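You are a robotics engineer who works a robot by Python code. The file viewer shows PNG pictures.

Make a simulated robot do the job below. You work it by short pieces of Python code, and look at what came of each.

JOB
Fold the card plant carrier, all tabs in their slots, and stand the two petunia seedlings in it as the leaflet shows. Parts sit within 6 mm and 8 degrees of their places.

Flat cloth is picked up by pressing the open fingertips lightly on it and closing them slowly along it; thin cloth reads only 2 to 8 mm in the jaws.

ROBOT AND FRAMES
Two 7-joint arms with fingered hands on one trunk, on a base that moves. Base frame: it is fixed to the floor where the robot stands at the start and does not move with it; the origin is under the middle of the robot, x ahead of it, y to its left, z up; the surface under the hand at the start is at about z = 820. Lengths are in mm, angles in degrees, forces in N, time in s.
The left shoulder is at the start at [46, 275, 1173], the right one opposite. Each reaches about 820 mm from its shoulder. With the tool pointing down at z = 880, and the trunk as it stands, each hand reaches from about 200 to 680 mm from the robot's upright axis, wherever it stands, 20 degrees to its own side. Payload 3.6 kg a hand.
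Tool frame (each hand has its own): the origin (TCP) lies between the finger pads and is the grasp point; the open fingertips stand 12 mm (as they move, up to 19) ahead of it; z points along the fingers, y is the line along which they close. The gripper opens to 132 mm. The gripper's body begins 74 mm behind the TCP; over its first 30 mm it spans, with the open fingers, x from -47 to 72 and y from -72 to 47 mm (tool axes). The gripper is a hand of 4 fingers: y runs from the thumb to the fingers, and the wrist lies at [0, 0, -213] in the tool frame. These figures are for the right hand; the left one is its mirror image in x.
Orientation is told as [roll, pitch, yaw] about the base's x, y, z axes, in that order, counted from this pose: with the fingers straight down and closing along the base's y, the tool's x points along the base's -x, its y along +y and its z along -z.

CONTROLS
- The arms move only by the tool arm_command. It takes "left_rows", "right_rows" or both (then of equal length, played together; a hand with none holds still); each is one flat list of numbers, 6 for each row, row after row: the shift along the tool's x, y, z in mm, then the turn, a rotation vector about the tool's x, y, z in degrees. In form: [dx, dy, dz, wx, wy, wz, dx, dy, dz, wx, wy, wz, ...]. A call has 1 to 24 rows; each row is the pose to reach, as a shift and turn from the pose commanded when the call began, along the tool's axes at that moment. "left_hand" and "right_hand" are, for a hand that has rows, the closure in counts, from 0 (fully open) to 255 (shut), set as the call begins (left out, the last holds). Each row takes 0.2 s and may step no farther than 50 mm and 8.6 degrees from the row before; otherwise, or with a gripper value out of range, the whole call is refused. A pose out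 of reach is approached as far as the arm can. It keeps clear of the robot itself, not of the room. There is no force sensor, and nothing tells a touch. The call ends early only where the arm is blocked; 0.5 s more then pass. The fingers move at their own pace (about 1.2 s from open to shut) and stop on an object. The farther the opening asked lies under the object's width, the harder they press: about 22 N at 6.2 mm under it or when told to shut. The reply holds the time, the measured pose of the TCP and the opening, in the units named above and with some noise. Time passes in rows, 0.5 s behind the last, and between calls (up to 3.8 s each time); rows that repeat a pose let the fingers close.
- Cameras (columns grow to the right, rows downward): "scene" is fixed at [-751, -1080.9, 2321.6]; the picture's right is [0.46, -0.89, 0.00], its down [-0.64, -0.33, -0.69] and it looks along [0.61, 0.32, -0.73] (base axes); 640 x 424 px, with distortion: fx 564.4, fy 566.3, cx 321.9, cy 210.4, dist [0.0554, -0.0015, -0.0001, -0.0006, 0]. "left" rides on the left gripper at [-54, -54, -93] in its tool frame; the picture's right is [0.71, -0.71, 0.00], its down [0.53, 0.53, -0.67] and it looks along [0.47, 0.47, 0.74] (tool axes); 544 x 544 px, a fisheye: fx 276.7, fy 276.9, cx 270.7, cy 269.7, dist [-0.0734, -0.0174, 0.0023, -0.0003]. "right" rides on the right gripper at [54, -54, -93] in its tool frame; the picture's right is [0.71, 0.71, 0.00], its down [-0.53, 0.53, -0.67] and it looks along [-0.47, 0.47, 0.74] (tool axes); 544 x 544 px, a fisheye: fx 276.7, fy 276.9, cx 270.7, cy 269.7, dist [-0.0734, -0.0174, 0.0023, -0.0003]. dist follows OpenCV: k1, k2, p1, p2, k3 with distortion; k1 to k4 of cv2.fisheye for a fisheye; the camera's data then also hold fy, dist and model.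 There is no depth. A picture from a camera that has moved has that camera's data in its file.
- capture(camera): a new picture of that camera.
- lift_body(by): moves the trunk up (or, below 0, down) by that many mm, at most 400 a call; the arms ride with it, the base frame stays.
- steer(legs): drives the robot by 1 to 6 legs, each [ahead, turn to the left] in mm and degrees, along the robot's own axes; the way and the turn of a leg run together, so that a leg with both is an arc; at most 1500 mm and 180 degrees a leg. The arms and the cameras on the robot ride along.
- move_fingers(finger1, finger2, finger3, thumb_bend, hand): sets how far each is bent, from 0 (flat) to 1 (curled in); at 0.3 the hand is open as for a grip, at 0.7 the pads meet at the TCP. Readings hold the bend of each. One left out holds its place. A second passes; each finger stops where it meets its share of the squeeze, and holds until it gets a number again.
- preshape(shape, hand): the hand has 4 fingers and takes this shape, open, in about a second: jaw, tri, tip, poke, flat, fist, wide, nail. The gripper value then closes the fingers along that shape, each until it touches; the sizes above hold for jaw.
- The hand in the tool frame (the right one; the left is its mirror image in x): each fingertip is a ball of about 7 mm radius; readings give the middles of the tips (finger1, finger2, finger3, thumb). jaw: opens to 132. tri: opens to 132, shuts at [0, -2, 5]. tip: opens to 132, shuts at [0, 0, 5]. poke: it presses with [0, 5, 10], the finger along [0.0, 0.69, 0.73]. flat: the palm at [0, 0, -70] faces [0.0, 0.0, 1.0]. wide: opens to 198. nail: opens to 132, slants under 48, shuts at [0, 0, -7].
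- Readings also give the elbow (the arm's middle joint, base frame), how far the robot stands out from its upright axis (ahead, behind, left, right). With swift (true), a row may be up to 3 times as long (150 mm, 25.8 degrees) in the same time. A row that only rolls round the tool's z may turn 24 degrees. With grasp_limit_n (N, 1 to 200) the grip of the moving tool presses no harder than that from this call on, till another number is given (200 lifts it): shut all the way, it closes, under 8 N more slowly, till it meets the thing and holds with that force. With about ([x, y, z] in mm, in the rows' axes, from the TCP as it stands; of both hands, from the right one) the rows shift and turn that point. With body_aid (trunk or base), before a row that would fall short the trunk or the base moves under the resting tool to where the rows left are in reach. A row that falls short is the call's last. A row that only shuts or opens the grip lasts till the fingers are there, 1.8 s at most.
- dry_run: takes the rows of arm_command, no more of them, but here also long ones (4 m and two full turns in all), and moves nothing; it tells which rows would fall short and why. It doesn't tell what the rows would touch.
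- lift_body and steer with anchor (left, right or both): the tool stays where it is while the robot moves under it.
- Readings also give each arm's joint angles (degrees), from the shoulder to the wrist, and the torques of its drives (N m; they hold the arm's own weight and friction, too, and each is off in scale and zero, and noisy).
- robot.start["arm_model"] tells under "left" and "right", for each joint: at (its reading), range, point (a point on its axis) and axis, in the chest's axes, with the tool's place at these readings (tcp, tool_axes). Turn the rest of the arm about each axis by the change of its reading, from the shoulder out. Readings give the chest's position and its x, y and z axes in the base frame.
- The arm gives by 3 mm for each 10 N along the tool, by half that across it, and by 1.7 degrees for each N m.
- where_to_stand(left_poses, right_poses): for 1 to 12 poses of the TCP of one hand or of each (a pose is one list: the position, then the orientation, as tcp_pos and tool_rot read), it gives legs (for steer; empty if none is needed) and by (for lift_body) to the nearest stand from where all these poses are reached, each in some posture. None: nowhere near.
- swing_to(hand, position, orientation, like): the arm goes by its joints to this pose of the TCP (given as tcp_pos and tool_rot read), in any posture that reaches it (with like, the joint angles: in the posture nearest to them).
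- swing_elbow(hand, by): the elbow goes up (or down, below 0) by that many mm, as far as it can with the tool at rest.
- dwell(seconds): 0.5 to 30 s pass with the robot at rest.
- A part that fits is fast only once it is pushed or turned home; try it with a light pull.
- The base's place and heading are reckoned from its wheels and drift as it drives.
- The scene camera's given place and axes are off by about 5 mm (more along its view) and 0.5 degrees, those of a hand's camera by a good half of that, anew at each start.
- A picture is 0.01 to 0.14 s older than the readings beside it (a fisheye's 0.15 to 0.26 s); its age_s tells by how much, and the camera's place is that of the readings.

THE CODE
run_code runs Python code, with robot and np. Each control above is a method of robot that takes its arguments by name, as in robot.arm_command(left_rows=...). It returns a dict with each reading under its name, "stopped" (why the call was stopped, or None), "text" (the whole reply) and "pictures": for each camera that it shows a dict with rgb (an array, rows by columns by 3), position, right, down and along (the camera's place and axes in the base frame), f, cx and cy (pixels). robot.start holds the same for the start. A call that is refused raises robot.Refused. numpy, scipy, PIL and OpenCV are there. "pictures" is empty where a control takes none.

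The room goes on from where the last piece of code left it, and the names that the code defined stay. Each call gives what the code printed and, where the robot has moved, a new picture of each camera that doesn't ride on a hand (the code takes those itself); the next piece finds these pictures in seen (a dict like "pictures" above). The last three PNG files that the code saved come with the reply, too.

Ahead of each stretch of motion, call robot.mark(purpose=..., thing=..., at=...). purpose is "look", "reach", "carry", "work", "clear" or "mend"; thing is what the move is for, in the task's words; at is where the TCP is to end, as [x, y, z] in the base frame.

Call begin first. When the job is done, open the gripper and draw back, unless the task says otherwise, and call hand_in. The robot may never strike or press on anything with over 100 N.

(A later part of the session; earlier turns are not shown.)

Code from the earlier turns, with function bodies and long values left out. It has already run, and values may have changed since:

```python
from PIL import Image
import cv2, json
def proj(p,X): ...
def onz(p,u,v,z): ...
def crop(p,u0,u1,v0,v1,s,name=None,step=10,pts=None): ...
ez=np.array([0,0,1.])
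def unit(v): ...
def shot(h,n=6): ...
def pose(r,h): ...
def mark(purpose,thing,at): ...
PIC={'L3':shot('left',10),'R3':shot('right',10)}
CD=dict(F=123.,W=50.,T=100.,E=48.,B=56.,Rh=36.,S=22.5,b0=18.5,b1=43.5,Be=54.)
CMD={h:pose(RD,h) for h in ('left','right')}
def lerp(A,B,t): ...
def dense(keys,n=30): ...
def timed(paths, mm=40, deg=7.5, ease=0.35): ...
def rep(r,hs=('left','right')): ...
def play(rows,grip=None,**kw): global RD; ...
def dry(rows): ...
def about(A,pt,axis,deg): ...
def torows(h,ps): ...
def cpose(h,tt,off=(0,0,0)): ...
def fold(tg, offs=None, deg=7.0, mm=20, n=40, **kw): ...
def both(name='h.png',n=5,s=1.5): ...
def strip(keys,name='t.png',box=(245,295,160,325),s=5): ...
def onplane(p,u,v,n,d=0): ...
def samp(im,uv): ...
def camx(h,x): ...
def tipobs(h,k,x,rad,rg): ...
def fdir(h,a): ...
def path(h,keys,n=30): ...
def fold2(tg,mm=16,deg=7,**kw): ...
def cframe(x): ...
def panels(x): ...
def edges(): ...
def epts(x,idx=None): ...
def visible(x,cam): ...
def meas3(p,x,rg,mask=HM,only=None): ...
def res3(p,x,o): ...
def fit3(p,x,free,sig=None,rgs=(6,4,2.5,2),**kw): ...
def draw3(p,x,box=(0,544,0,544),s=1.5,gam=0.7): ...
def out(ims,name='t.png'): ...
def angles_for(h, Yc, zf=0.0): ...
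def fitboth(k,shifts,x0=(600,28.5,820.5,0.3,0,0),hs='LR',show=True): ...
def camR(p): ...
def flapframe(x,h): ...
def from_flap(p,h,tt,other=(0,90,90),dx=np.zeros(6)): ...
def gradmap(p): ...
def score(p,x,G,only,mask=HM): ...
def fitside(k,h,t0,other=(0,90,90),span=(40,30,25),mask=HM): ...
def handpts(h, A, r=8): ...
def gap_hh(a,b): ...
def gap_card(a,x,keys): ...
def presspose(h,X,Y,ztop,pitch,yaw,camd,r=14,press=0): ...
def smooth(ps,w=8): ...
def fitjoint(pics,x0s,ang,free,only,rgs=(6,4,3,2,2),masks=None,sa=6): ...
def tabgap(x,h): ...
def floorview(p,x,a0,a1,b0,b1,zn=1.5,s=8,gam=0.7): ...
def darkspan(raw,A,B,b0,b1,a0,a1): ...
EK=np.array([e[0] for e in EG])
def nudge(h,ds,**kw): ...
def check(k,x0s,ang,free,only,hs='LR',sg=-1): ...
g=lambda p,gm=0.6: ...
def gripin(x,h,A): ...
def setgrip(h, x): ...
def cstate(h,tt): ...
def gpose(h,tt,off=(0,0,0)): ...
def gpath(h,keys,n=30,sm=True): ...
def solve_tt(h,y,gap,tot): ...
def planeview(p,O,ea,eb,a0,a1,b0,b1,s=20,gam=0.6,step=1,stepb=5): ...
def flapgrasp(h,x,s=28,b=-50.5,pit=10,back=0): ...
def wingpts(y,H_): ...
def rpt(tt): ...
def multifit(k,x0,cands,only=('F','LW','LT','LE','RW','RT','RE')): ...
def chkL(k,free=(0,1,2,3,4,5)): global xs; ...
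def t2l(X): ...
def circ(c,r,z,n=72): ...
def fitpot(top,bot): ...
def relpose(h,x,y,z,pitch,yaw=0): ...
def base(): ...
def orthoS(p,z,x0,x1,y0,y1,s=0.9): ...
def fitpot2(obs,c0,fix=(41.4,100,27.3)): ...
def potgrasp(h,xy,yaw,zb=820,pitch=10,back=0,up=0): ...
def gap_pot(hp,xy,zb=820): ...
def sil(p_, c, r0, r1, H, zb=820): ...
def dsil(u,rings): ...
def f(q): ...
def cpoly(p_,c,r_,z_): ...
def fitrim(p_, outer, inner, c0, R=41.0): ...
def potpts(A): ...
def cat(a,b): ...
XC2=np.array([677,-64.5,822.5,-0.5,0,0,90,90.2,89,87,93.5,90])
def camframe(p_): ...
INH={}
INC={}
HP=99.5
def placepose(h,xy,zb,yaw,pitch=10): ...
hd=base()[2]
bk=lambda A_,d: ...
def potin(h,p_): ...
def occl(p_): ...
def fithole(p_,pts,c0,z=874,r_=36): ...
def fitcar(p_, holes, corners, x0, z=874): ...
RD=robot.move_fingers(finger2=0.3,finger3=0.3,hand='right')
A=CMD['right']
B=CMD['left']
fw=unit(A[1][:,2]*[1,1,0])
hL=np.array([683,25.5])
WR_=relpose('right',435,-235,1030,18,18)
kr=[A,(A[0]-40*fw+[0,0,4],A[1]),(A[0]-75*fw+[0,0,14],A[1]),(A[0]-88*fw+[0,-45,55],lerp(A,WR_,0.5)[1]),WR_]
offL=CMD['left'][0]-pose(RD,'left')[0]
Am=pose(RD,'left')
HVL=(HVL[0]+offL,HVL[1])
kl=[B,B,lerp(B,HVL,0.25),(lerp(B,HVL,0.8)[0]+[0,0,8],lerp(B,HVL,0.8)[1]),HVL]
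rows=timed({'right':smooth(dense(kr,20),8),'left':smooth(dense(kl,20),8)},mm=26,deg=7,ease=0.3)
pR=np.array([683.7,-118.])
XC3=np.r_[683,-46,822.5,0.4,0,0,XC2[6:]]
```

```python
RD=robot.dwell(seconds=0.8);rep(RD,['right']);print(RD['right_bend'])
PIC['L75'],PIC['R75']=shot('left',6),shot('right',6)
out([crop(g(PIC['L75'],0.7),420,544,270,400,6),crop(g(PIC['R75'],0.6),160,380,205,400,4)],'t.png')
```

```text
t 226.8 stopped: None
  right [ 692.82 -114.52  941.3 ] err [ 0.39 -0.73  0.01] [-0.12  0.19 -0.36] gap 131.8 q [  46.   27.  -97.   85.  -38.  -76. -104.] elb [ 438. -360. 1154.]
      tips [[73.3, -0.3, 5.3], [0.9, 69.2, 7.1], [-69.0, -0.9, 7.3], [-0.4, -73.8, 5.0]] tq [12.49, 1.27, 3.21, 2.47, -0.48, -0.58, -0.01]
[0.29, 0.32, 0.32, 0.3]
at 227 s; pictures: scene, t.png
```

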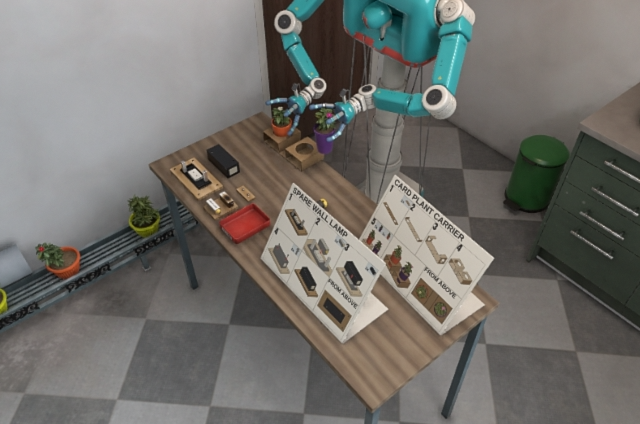

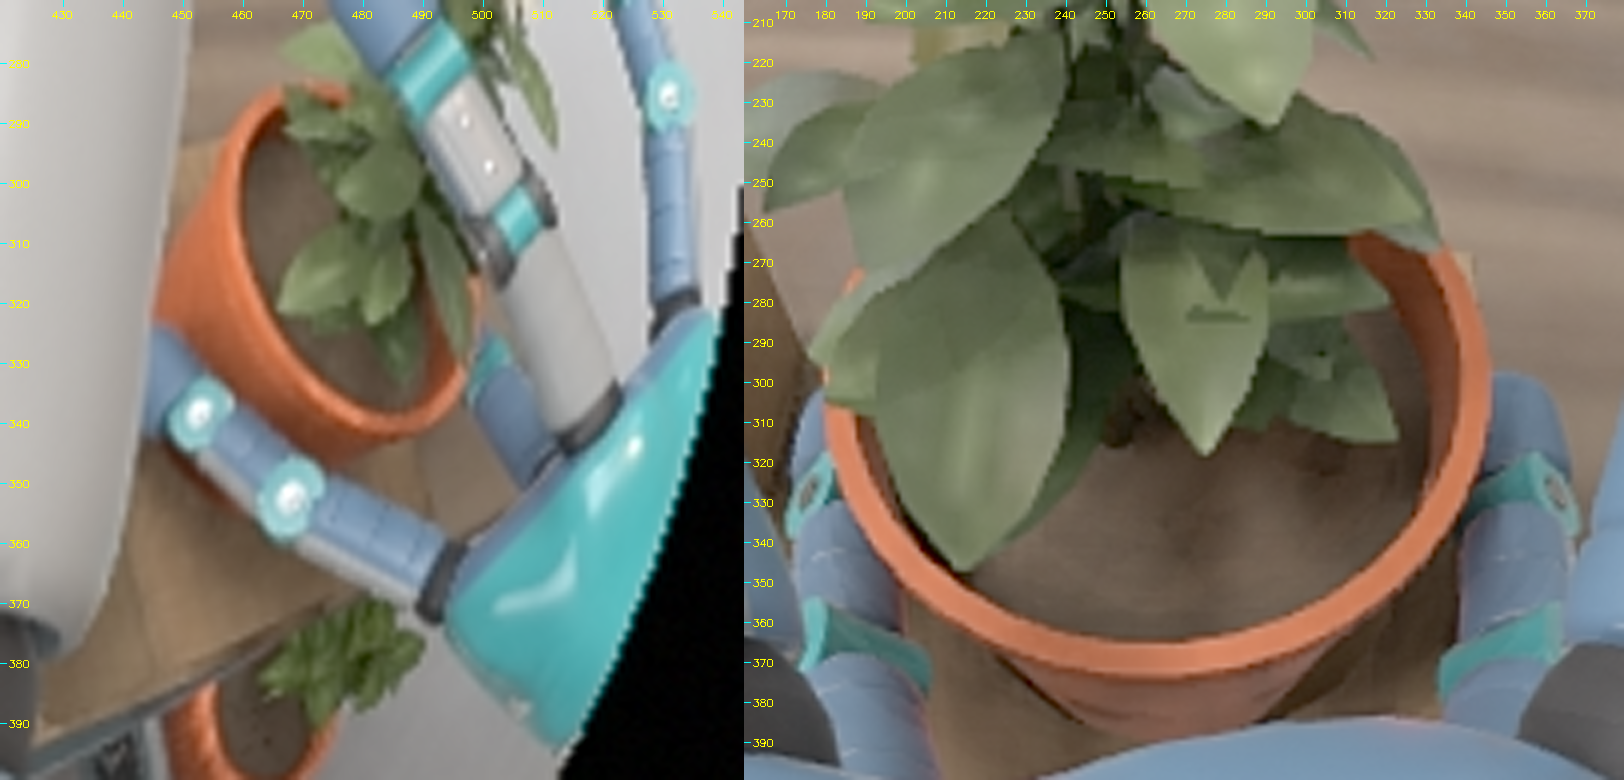

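```python
import inspect
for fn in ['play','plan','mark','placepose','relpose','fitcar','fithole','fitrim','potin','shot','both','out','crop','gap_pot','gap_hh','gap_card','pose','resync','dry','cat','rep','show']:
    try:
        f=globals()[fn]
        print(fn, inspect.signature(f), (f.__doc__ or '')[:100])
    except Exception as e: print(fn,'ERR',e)
print(type(rows), len(rows) if hasattr(rows,'__len__') else None)
print(CMD)
print(WR_, HVL)
print(XC3)
print(INH, INC)
```

```text
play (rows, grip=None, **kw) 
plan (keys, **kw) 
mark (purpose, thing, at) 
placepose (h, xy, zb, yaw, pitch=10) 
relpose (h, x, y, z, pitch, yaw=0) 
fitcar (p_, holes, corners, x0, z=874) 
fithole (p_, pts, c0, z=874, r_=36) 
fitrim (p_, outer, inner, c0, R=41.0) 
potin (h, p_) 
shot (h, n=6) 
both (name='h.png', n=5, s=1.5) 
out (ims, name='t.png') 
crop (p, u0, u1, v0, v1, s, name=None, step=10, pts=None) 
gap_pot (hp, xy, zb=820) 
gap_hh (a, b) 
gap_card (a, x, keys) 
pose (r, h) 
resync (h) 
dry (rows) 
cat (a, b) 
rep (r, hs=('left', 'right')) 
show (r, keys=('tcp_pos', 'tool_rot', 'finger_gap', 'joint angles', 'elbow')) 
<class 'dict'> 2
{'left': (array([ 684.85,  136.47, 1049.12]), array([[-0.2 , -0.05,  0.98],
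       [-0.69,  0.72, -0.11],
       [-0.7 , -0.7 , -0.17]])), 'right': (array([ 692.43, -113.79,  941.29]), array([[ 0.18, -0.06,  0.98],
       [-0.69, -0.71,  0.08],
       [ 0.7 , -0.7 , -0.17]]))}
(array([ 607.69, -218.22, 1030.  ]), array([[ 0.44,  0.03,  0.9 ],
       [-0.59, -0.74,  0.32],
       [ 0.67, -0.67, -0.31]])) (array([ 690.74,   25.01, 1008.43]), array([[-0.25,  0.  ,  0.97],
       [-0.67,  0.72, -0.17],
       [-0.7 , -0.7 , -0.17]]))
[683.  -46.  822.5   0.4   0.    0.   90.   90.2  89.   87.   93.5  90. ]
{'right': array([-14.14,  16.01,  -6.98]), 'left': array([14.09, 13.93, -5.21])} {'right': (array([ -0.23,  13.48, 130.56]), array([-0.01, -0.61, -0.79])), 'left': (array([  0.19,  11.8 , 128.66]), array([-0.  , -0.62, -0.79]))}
at 227 s; pictures: none, as the robot has not moved
```

```python
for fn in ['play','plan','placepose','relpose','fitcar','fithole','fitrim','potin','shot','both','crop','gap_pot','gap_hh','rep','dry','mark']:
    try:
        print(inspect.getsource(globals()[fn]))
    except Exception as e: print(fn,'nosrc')
print({k:np.round(np.array(v).reshape(-1,6),1) for k,v in rows.items()})
both('h.png',5,1.5)
```

```text
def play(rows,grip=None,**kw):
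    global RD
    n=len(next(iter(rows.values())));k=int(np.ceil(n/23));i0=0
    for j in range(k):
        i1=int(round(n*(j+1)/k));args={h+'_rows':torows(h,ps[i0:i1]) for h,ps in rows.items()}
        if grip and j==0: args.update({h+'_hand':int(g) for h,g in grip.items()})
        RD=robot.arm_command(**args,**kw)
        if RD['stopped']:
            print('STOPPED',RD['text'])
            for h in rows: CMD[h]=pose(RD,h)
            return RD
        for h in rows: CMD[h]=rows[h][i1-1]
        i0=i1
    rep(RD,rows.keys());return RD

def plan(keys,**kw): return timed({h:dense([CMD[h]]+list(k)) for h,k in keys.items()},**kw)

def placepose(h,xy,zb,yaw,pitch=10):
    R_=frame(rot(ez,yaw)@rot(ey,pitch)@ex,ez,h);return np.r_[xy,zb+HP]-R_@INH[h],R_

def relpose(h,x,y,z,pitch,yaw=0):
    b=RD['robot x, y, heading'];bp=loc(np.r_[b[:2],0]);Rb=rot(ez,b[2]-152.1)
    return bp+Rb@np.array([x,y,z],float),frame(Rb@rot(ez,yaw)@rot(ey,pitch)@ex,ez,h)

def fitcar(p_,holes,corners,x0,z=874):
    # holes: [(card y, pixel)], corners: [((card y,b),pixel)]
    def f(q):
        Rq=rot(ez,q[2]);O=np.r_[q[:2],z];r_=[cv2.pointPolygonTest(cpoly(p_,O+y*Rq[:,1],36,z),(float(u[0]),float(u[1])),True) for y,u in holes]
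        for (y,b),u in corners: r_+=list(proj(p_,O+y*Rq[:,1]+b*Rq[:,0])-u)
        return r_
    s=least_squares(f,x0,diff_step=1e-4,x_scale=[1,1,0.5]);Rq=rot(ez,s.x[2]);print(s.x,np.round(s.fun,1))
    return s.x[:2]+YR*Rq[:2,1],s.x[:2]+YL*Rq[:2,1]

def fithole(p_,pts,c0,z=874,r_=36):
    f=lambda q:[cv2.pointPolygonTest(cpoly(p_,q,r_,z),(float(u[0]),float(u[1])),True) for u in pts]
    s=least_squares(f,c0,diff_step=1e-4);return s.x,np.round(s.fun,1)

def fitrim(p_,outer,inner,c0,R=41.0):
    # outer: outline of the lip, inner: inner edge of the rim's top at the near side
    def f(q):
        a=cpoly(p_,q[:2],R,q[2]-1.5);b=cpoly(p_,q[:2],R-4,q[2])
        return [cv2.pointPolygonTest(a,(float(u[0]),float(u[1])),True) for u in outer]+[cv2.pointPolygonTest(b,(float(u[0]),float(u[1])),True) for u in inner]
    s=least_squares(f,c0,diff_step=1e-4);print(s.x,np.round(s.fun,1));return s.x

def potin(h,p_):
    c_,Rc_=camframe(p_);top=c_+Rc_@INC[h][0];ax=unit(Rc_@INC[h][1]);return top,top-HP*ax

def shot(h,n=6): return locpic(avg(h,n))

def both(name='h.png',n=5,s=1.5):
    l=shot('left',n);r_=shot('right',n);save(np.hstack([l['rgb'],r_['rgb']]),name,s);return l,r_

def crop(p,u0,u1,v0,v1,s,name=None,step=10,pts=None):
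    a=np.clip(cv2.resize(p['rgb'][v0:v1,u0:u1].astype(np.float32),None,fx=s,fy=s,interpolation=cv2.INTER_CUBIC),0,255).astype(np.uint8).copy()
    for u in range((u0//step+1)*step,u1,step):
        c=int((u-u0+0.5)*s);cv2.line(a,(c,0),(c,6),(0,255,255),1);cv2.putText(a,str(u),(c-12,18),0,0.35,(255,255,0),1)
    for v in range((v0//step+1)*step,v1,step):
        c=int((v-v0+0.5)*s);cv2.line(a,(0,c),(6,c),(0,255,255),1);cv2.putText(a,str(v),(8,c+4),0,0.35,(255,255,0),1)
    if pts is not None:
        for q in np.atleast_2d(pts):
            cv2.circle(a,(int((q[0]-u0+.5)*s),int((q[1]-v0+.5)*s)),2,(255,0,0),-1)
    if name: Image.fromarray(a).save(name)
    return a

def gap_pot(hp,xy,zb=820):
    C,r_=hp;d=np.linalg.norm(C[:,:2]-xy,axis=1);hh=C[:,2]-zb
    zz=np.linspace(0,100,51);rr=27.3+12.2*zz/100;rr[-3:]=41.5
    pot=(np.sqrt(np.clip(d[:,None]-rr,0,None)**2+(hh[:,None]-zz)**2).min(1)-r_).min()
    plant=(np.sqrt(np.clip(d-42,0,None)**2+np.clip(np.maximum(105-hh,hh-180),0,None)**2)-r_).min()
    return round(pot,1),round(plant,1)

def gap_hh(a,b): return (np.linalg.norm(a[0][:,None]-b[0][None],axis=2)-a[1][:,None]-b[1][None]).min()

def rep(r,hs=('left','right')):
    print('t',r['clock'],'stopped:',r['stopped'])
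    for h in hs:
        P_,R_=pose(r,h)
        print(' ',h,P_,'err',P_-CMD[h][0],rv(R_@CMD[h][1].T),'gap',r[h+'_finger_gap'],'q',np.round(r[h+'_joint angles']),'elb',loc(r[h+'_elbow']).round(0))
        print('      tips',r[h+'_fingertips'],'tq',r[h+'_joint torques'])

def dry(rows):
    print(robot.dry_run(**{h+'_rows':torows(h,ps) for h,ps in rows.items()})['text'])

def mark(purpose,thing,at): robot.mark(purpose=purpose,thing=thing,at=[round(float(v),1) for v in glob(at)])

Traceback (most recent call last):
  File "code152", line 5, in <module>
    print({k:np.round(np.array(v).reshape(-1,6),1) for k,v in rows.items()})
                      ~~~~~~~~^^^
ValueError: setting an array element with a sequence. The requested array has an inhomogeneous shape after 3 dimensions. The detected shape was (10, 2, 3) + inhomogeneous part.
at 227 s; pictures: none, as the robot has not moved
```

```python
for h in rows:
    print(h);print(np.array([p[0] for p in rows[h]]).round(1))
l,r_=both('h.png',5,1.5)
rep(RD)
```

```text
right
[[ 685.  -114.4  942. ]
 [ 667.8 -115.9  943.8]
 [ 643.4 -117.9  948. ]
 [ 621.8 -123.1  956.9]
 [ 612.5 -138.6  971.7]
 [ 607.8 -157.   987.8]
 [ 605.8 -176.7 1002.8]
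 [ 606.5 -197.4 1016.5]
 [ 607.3 -212.  1026. ]
 [ 607.7 -218.2 1030. ]]
left
[[ 684.9  136.5 1049.1]
 [ 684.9  136.4 1049.1]
 [ 685.3  128.7 1046.3]
 [ 686.4  108.1 1039.3]
 [ 687.6   84.  1033.2]
 [ 688.8   60.9 1027.4]
 [ 689.7   44.  1021.3]
 [ 690.3   33.9 1014.9]
 [ 690.6   27.7 1010.4]
 [ 690.7   25.  1008.4]]
t 226.8 stopped: None
  left [ 685.73  135.64 1050.7 ] err [ 0.88 -0.82  1.58] [ 0.06 -0.02 -0.05] gap 87.5 q [  46.   37.  -83.  106.  -34.  -73. -123.] elb [ 409.  425. 1178.]
      tips [[-71.7, 0.0, 4.8], [0.3, 53.6, 8.6], [58.4, 0.3, 8.1], [-0.6, -72.8, 6.1]] tq [11.31, 4.03, 5.59, 3.87, -1.04, -0.3, -0.04]
  right [ 692.82 -114.52  941.3 ] err [ 0.39 -0.73  0.01] [-0.12  0.19 -0.36] gap 131.8 q [  46.   27.  -97.   85.  -38.  -76. -104.] elb [ 438. -360. 1154.]
      tips [[73.3, -0.3, 5.3], [0.9, 69.2, 7.1], [-69.0, -0.9, 7.3], [-0.4, -73.8, 5.0]] tq [12.49, 1.27, 3.21, 2.47, -0.48, -0.58, -0.01]
at 227 s; pictures: h.png
```

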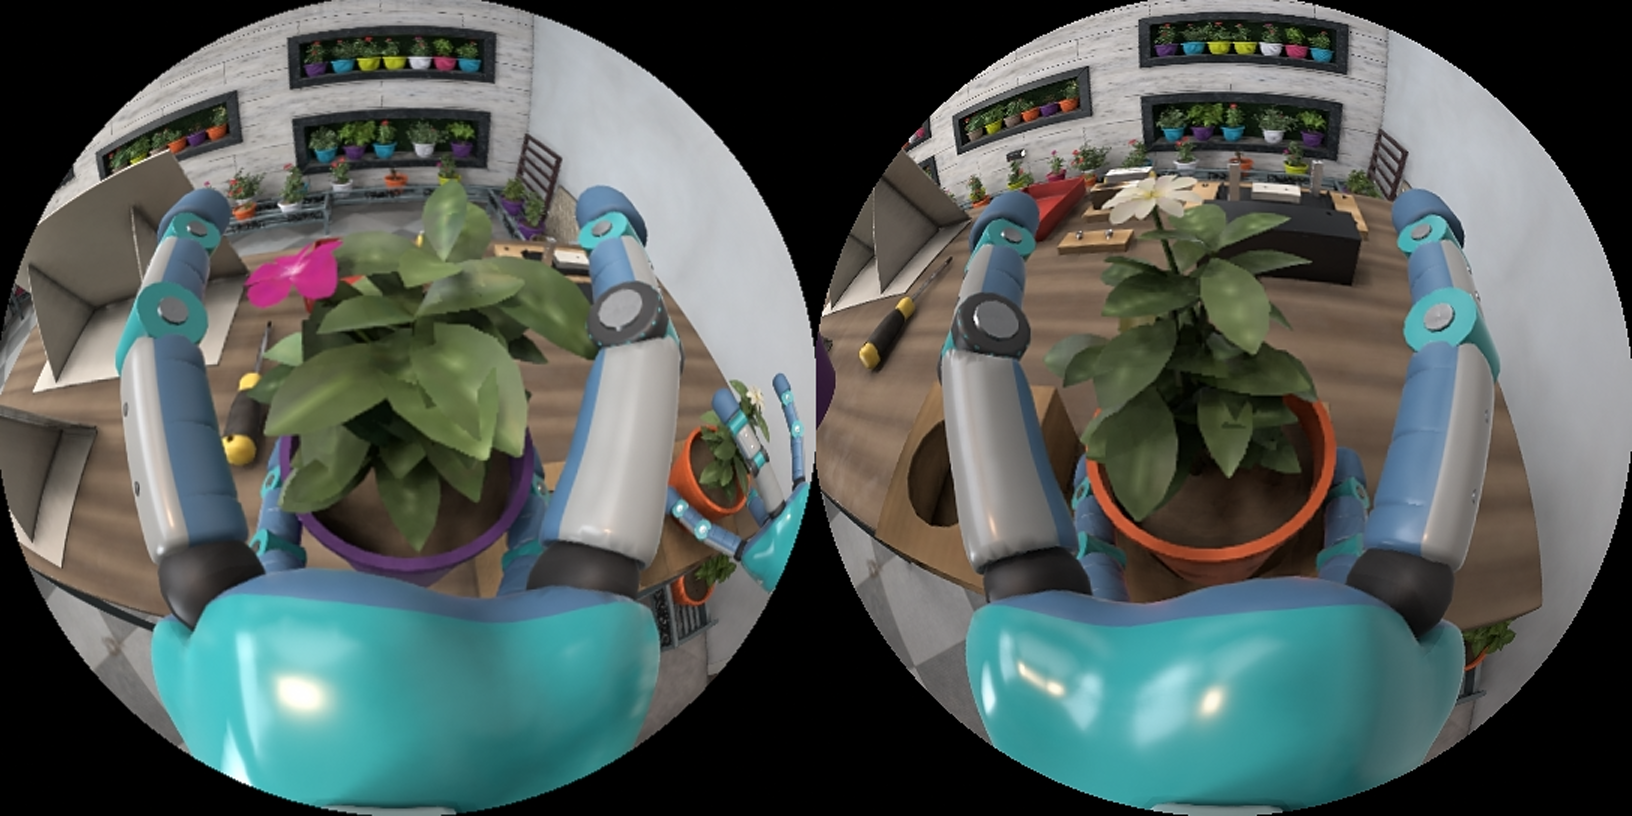

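```python
for i in range(10):
    a=handpts('right',rows['right'][i],73);b=handpts('left',rows['left'][i],60);pp=potpts(rows['left'][i])
    print(i,'R-orange',gap_pot(a,np.array([686.5,-116.5]),823),'L-orange',gap_pot(b,np.array([686.5,-116.5]),823),'hh',round(gap_hh(a,b),1),'R-purple',round(gap_hh(a,pp),1), 'foot', (rows['left'][i][0]+rows['left'][i][1]@INH['left']-HP*ez).round(1))
```

```text
0 R-orange (np.float64(6.2), np.float64(-2.9)) L-orange (np.float64(181.2), np.float64(161.3)) hh 142.0 R-purple 152.6 foot [676.3 137.3 931. ]
1 R-orange (np.float64(10.7), np.float64(-0.3)) L-orange (np.float64(181.2), np.float64(161.3)) hh 142.4 R-purple 153.0 foot [676.3 137.2 931. ]
2 R-orange (np.float64(24.1), np.float64(7.6)) L-orange (np.float64(173.0), np.float64(153.5)) hh 137.1 R-purple 147.4 foot [676.7 129.5 928.2]
3 R-orange (np.float64(39.1), np.float64(22.8)) L-orange (np.float64(151.6), np.float64(133.0)) hh 125.7 R-purple 133.7 foot [677.8 109.  921.2]
4 R-orange (np.float64(41.8), np.float64(28.3)) L-orange (np.float64(127.7), np.float64(109.1)) hh 122.6 R-purple 125.8 foot [679.1  85.1 915.1]
5 R-orange (np.float64(48.0), np.float64(38.3)) L-orange (np.float64(105.0), np.float64(86.1)) hh 124.3 R-purple 122.9 foot [680.4  62.1 909.3]
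6 R-orange (np.float64(59.0), np.float64(51.1)) L-orange (np.float64(87.8), np.float64(69.4)) hh 124.4 R-purple 128.5 foot [681.3  45.3 903.2]
7 R-orange (np.float64(72.7), np.float64(60.1)) L-orange (np.float64(75.9), np.float64(59.3)) hh 133.7 R-purple 139.7 foot [681.8  35.3 896.8]
8 R-orange (np.float64(84.4), np.float64(67.6)) L-orange (np.float64(68.2), np.float64(53.1)) hh 142.6 R-purple 149.1 foot [682.1  29.1 892.3]
9 R-orange (np.float64(89.8), np.float64(71.3)) L-orange (np.float64(64.9), np.float64(50.5)) hh 146.8 R-purple 153.4 foot [682.3  26.4 890.3]
at 227 s; pictures: none, as the robot has not moved
```

```python
mark('carry','purple-potted petunia seedling to the left hole of the carrier (the right hand draws back from the first one)',HVL[0])
play(rows)
l,r_=both('h.png',6,1.5);PIC['L76']=l;PIC['R76']=r_
```

```text
t 230.1 stopped: None
  right [ 607.39 -220.74 1028.6 ] err [-0.3  -2.53 -1.4 ] [ 0.05 -0.13 -0.25] gap 131.5 q [  53.   64. -106.  125.  -42.  -66. -105.] elb [ 402. -514. 1274.]
      tips [[73.3, -0.3, 5.3], [0.0, 72.1, 6.4], [-72.8, 0.1, 5.3], [0.7, -73.2, 4.4]] tq [9.38, 4.05, 2.84, 2.52, -0.49, -0.49, 0.02]
  left [ 690.99   23.57 1008.8 ] err [ 0.24 -1.44  0.37] [ 0.17 -0.29  0.14] gap 87.5 q [  47.   17.  -85.   86.  -36.  -70. -122.] elb [ 425.  325. 1141.]
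      tips [[-71.7, 0.0, 4.8], [0.3, 53.6, 8.6], [58.4, 0.3, 8.1], [-0.6, -72.8, 6.1]] tq [11.74, 1.71, 5.01, 3.94, -1.01, -0.36, -0.06]
at 230 s; pictures: scene, h.png
```

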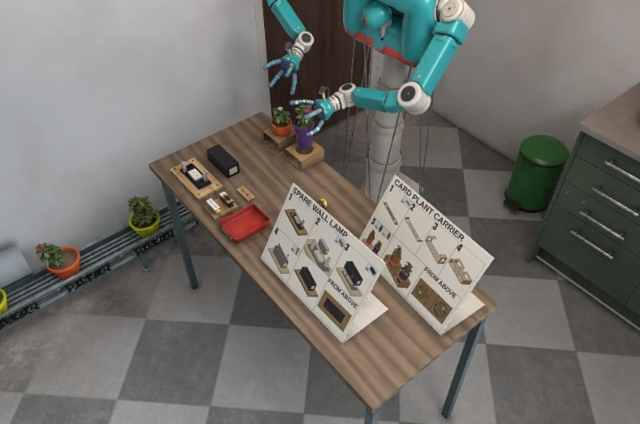

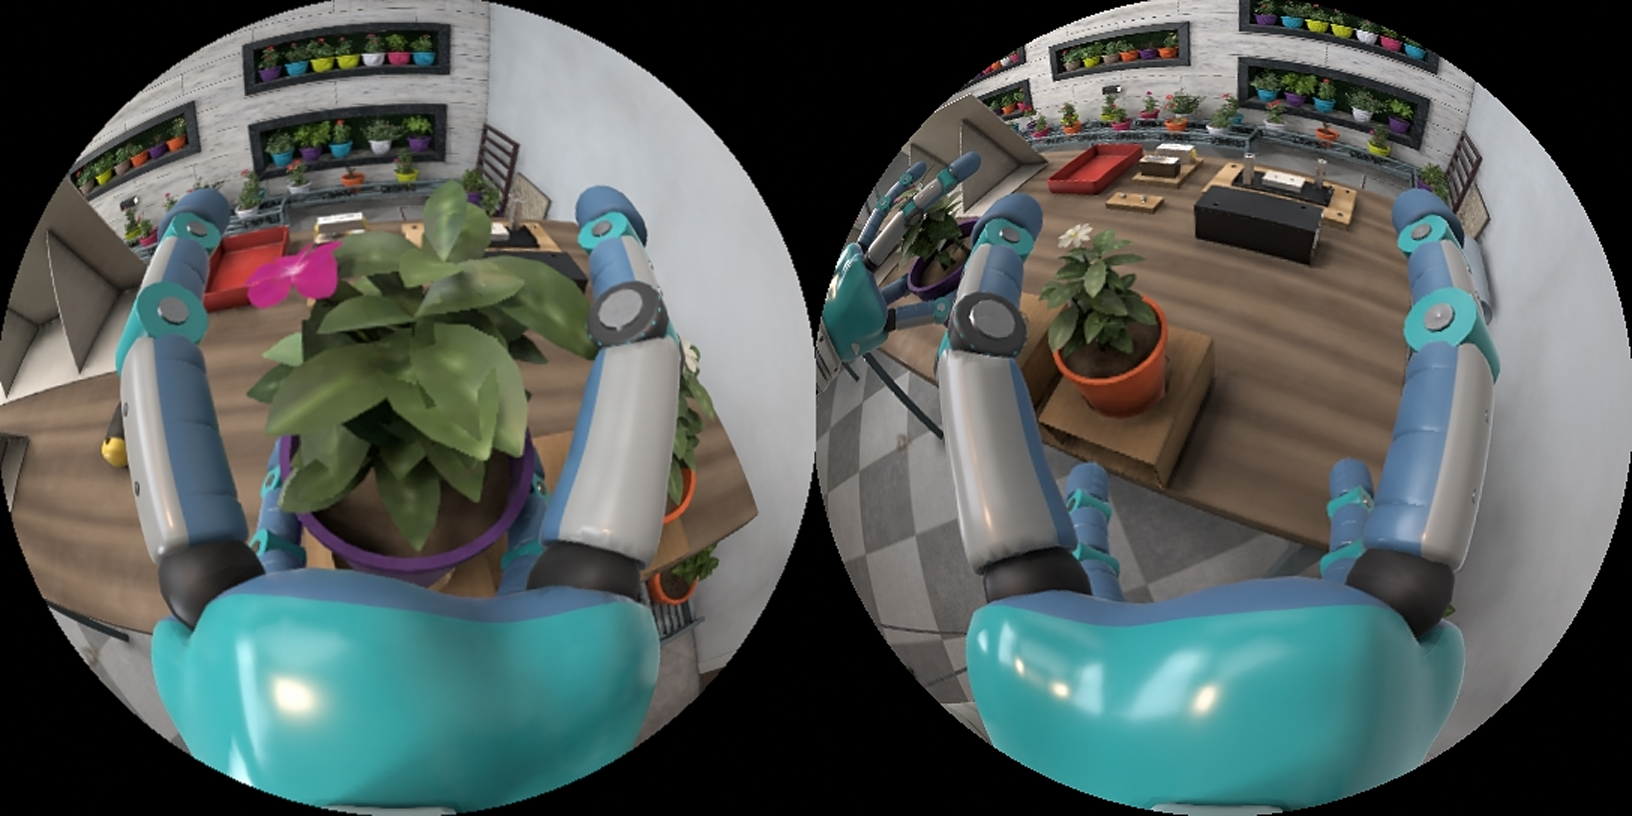

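```python
sc=shot('scene',12);PIC['S76']=sc
a=crop(sc,255,335,100,180,10)
b=crop(r_,130,290,140,340,4)
out([a,b],'t.png')
c=crop(l,180,380,340,410,7,'c.png')
print(potin('left',l))
```

```text
(array([681.22,  23.87, 991.92]), array([681.43,  24.1 , 892.42]))
at 230 s; pictures: t.png, c.png
```

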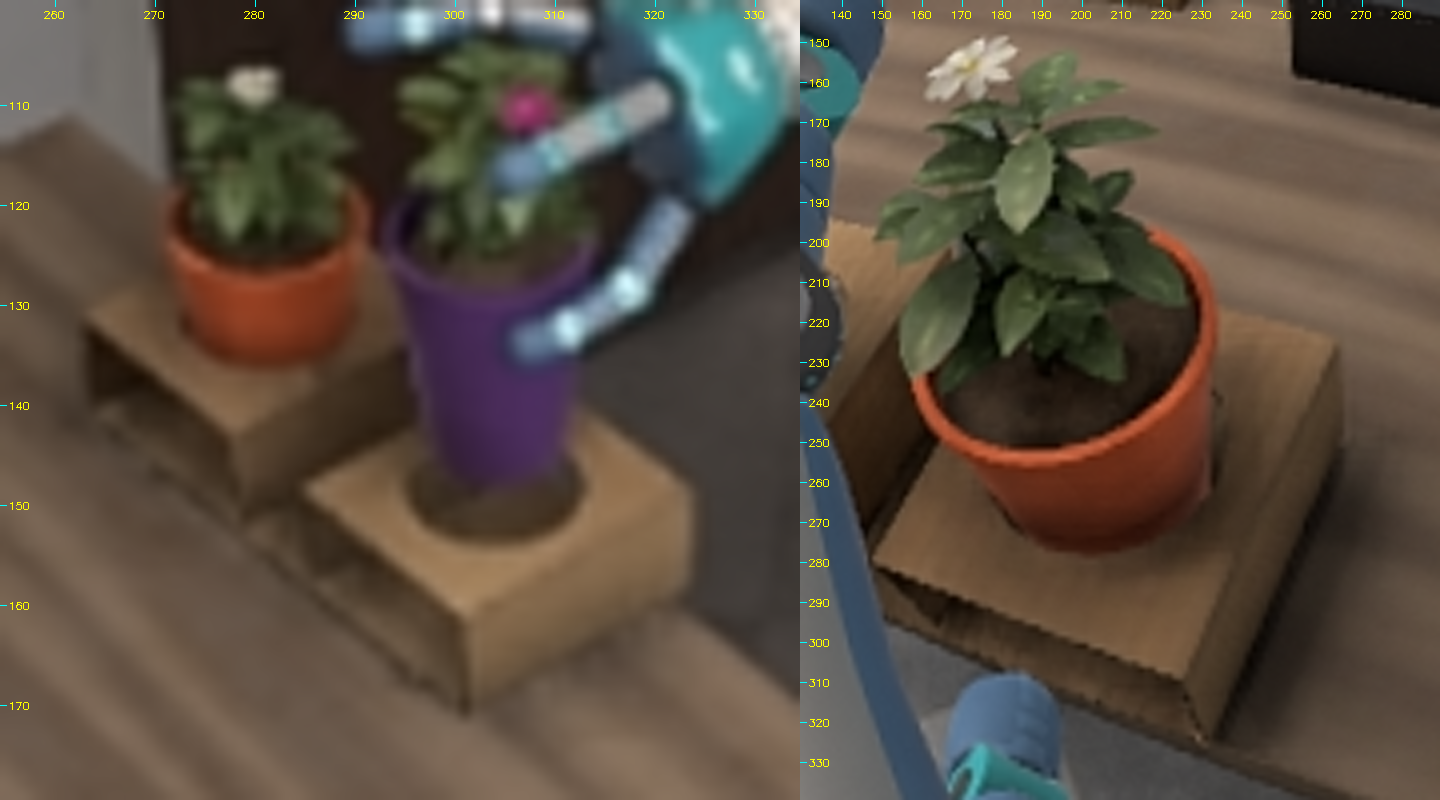

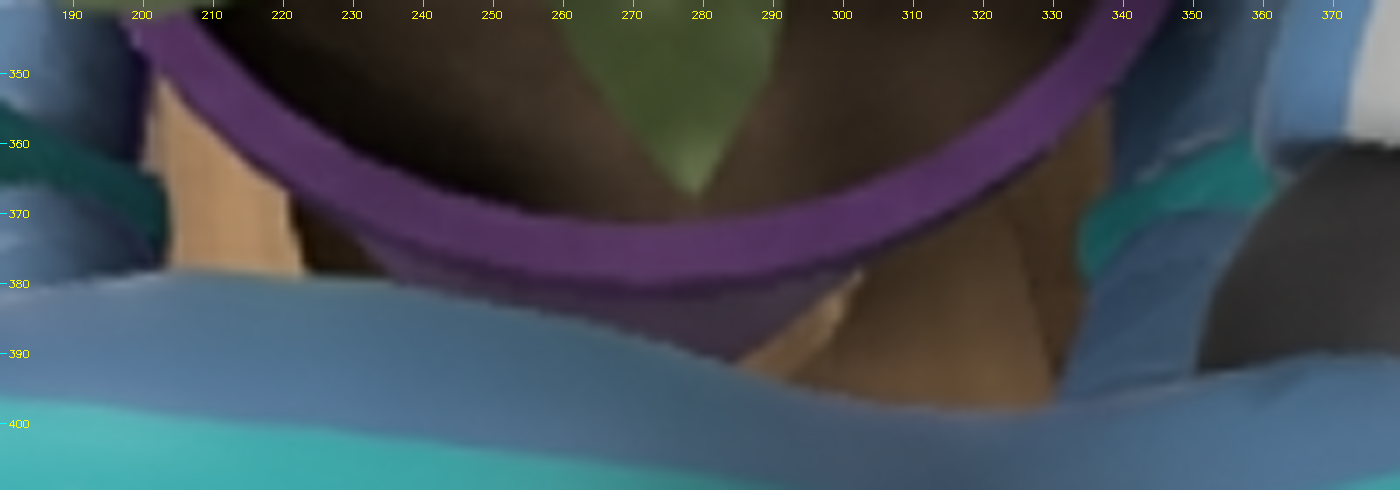

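```python
lg=g(l,0.6) if callable(g) else l
pts=[(220.8,368),(221.8,373),(223.2,378.5),(302.8,378.5),(300.3,384),(296.5,389),(293,393)]
print(fithole(l,pts,[683,25]))
top,foot=potin('left',l)
def ov(p,box,s,curves,gam=0.7):
    a=crop(dict(rgb=255*(p['rgb']/255)**gam),*box,s)
    for P_,col in curves:
        for q in proj(p,P_): cv2.circle(a,(int((q[0]-box[0]+.5)*s),int((q[1]-box[2]+.5)*s)),1,col,-1)
    return a
cv=[(circ([683,25],36,874,90),(255,0,0)),(circ(foot[:2],27.1,foot[2],60),(0,255,0)),(circ(top[:2],41,top[2]-1.5,90),(0,255,255))]
Image.fromarray(ov(l,(180,380,320,420),7,cv)).save('c.png')
a=draw3(r_,XC3,(130,290,170,340),5)
b=draw3(sc,XC3,(255,335,95,180),10)
out([a,b],'t.png')
```

```text
(array([686.9 ,  30.37]), array([-0.3,  0.1,  0. , -0.1, -0.2,  0.2,  0. ]))
at 230 s; pictures: c.png, t.png
```

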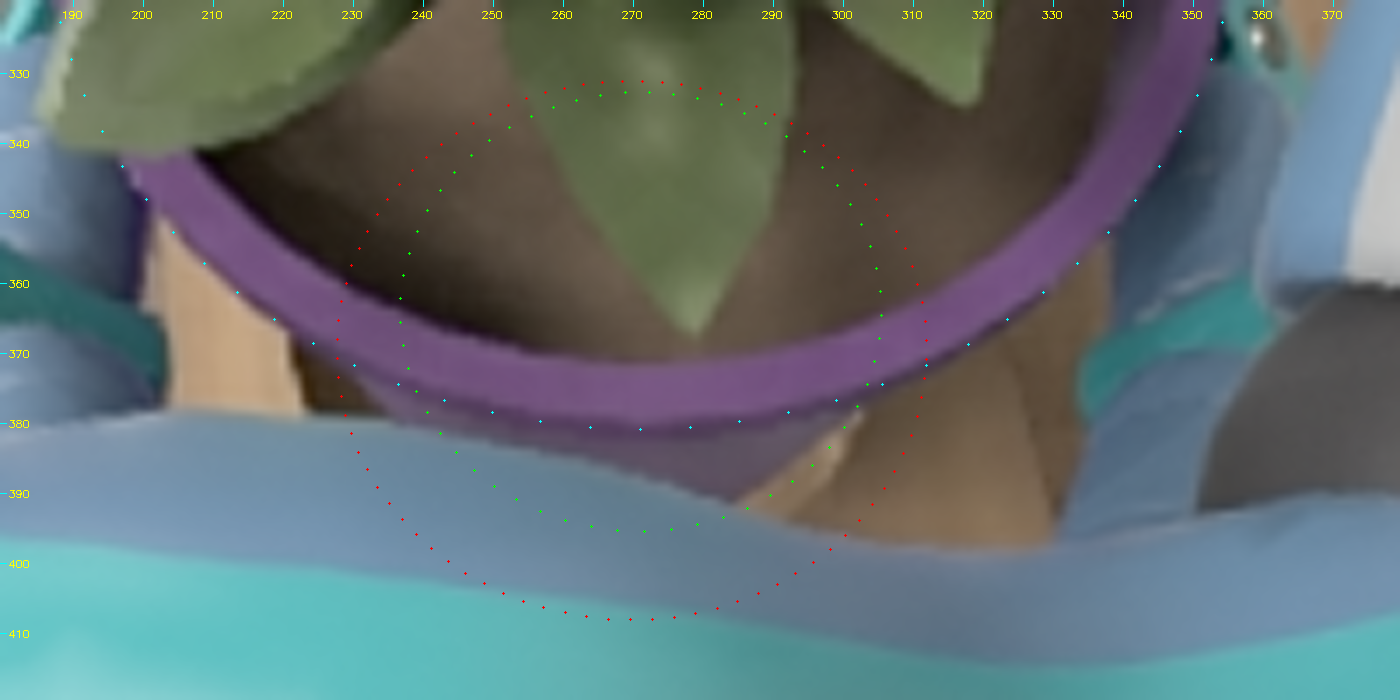

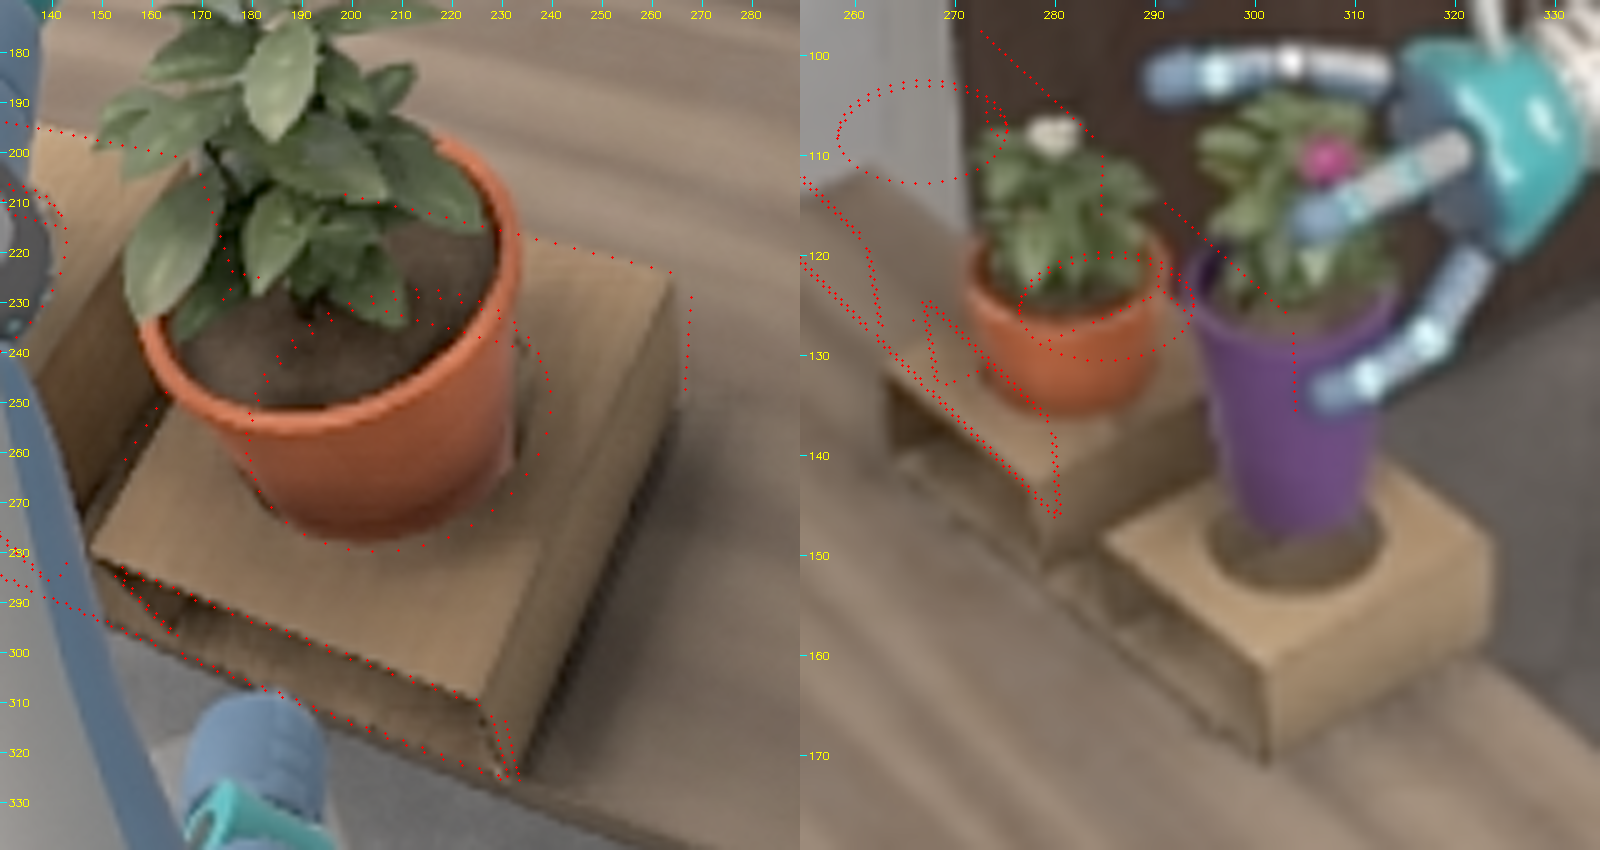

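```python
a=crop(dict(rgb=255*(r_['rgb']/255)**0.7),140,275,185,335,8)
Image.fromarray(a).save('t.png')
```

```text
at 230 s; pictures: t.png
```

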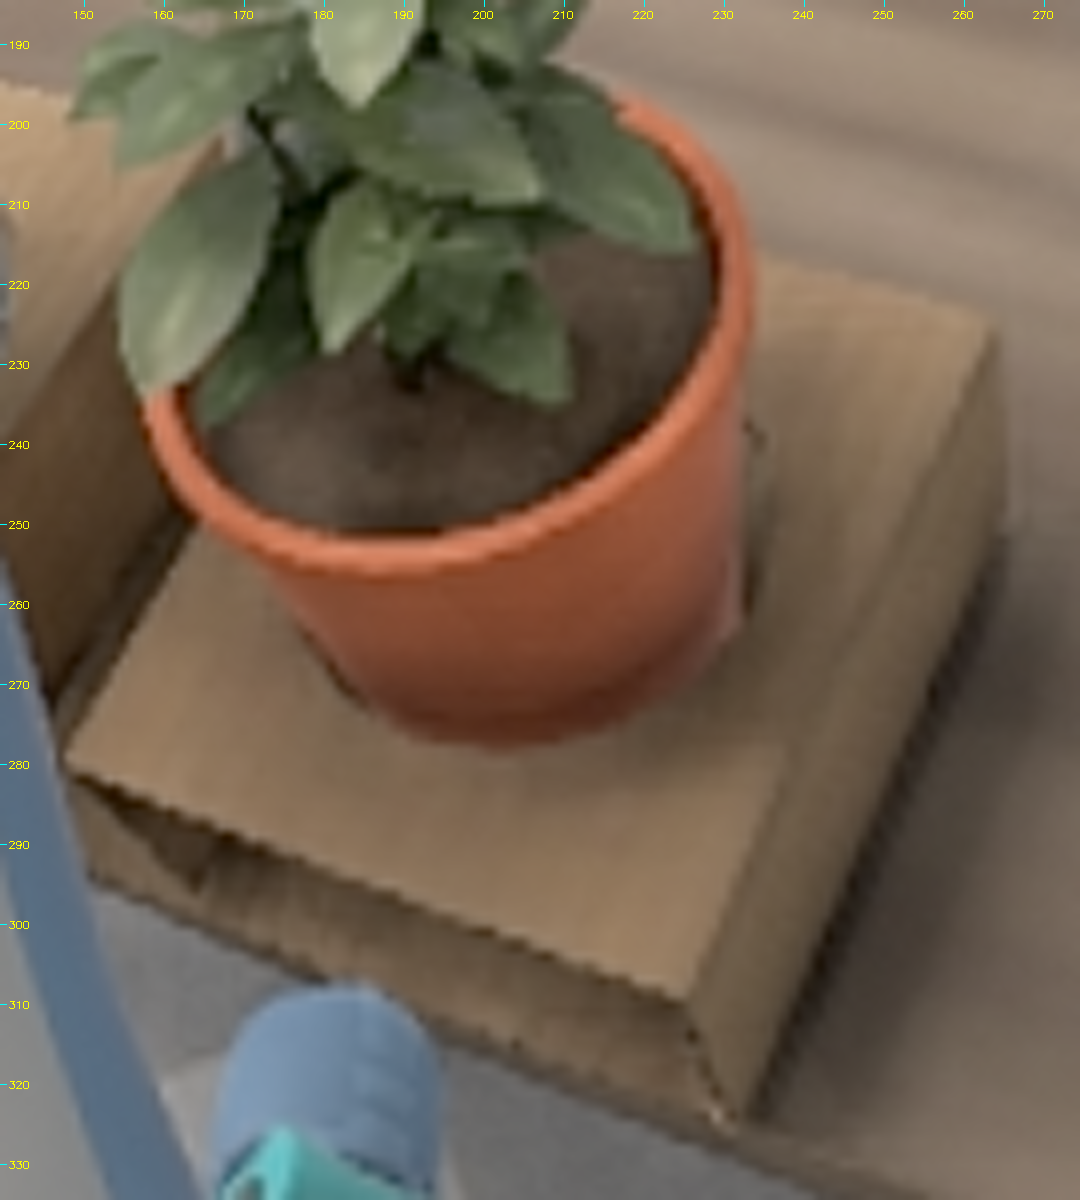

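```python
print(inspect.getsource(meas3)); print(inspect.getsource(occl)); print(CD)
def px(X,Y,u0=140,v0=185,s=8): return (u0+X/s-0.5,v0+Y/s-0.5)
outer=[px(*q) for q in [(630,98),(690,132),(735,195),(754,270),(750,335),(143,410),(160,470),(200,520)]]
inner=[px(*q) for q in [(230,498),(320,530),(410,536),(500,520),(600,472),(680,388),(718,300),(183,420)]]
rim=fitrim(r_,outer,inner,[686,-116,922])
# top corners of the right tube
for nm,q in dict(near_in=(66,765),near_out=(685,1003),far_out=(992,320)).items(): print(nm,onz(r_,px(*q),874))
for nm,q in dict(near_out_foot=(733,1128),floor_edge=(92,878)).items(): print(nm,onz(r_,px(*q),821))
print(fithole(r_,[px(*q) for q in [(305,635),(345,690),(380,715),(430,742),(500,749),(570,740),(640,712),(700,668),(745,620),(768,540),(770,470),(755,432)]],[685,-117]))
```

```text
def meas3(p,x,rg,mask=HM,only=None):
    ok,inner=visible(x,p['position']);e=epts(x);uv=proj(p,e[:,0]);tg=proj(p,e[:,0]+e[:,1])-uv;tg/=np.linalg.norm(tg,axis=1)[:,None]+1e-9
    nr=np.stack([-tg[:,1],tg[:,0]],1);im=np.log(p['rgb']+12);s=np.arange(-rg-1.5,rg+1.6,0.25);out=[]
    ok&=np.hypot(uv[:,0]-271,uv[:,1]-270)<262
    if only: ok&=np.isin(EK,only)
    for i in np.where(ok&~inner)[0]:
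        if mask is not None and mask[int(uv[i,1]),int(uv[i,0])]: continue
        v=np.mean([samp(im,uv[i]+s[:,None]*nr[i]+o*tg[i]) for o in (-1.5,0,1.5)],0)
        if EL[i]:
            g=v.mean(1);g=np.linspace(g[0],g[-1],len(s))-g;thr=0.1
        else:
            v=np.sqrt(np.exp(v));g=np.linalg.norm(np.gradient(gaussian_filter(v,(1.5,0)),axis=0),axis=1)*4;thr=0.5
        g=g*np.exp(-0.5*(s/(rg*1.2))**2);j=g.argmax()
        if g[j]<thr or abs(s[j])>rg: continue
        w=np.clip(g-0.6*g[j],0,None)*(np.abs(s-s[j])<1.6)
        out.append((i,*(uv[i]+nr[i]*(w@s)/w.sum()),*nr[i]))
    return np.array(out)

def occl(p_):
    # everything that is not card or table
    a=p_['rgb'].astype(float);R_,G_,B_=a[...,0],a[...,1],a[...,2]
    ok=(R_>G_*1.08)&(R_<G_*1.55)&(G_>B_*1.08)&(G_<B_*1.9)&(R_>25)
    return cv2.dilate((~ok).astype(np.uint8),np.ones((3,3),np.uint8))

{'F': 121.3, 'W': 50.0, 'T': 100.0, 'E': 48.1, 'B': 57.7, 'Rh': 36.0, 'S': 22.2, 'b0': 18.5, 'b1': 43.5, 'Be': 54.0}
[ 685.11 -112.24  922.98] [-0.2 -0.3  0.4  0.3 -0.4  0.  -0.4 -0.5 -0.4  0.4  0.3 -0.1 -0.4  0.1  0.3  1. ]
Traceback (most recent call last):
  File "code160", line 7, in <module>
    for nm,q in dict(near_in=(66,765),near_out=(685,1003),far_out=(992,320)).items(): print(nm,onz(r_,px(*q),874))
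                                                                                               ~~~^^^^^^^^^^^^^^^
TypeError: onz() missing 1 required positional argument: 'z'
at 230 s; pictures: none, as the robot has not moved
```

```python
for nm,q in dict(near_in=(66,765),near_out=(685,1003),far_out=(992,320)).items(): print(nm,onz(r_,*px(*q),874))
for nm,q in dict(near_out_foot=(733,1128),floor_edge=(92,878)).items(): print(nm,onz(r_,*px(*q),821))
print(fithole(r_,[px(*q) for q in [(305,635),(345,690),(380,715),(430,742),(500,749),(570,740),(640,712),(700,668),(745,620),(768,540),(770,470),(755,432)]],[685,-117]))
print(set(EK))
xs=fitjoint([r_],[XC3[:6]],XC3[6:],[3,4],None,rgs=(5,4,3,2,2),masks=[occl(r_)])
Image.fromarray(draw3(r_,xs[0],(120,290,170,340),7)).save('t.png')
```

```text
near_in [625.49 -67.31 874.  ]
near_out [ 625.79 -166.77  874.  ]
far_out [ 740.7 -165.6  874. ]
near_out_foot [ 626.73 -165.45  821.  ]
floor_edge [625.62 -46.95 821.  ]
(array([ 684.21, -115.64]), array([ 0.2,  0.3,  0.5, -0.3, -0.1, -0.1, -0.1,  0. , -0.4,  0.6,  0.2,  0.2]))
{np.str_('RE'), np.str_('F'), np.str_('RW'), np.str_('LW'), np.str_('LT'), np.str_('LE'), np.str_('RT')}
[684.16 -43.96 822.4    0.36   0.18   0.14  90.    90.2   89.    89.56  91.62  90.  ] 61
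med 0.16
at 230 s; pictures: t.png
```

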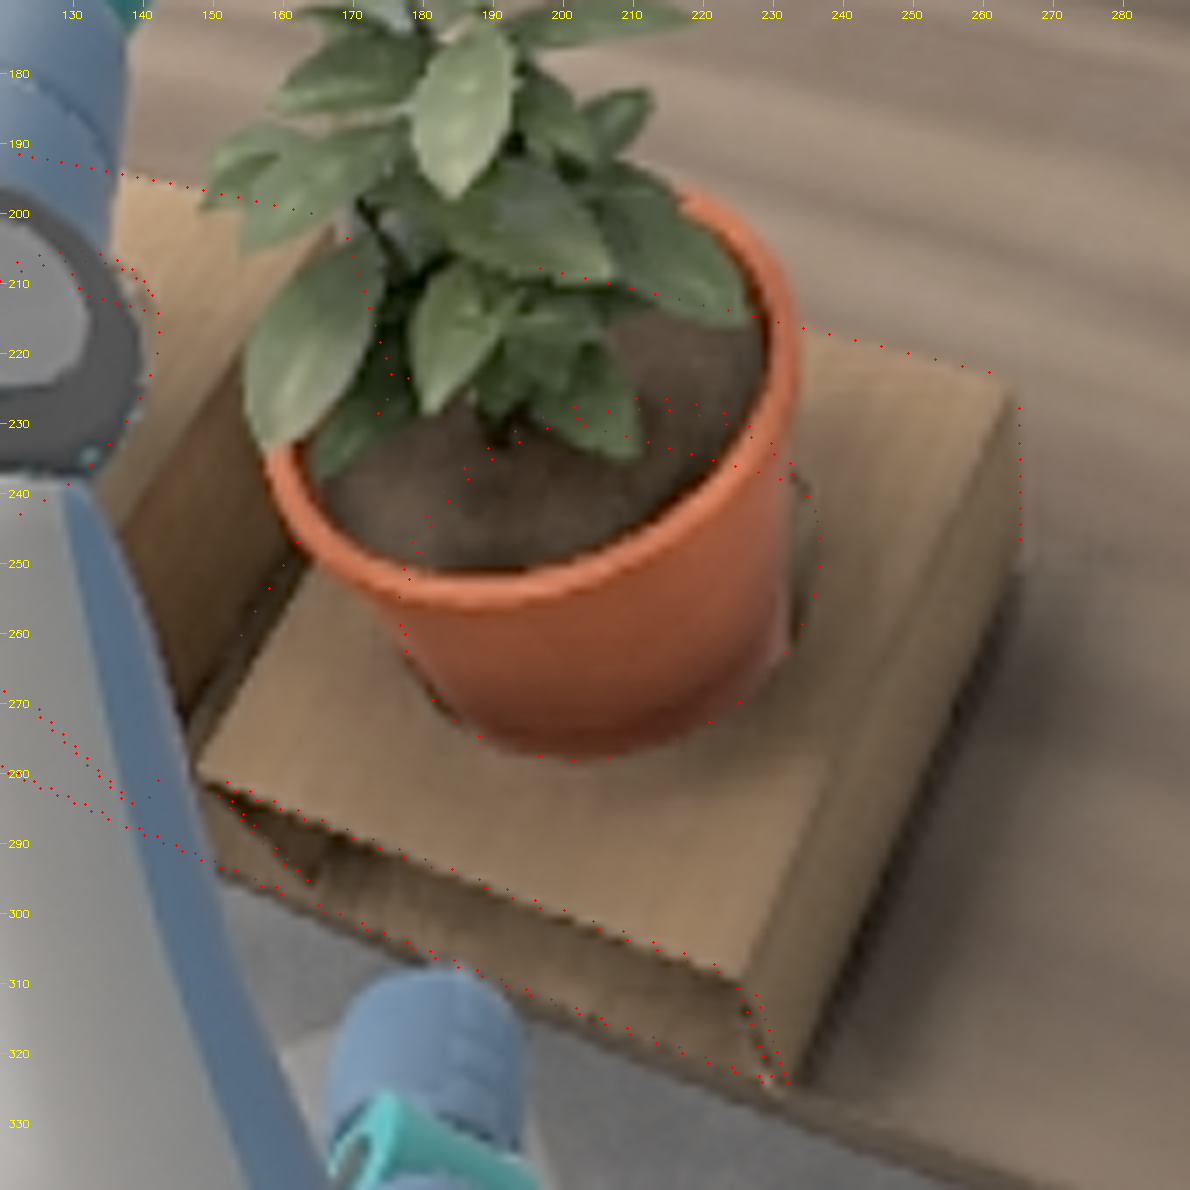

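```python
XC4=xs[0]
sc=shot('scene',24)
def spx(X,Y): return (255+(X-800)/10-0.5,95+Y/10-0.5)
cs={'far_left':spx(1268,660),'near_left':spx(1495,545),'far_inner':spx(1103,538),'R_far_in':spx(1043,478),'R_far_out':spx(885,362)}
for k,q in cs.items(): print(k,onz(sc,*q,874))
Image.fromarray(crop(dict(rgb=255*(sc['rgb']/255)**0.7),280,330,110,175,18,step=5)).save('t.png')
```

```text
far_left [747.6  245.33 874.  ]
near_left [636.95 239.48 874.  ]
far_inner [761.59 148.23 874.  ]
R_far_in [761.78 103.68 874.  ]
R_far_out [776.22   5.05 874.  ]
at 230 s; pictures: t.png
```

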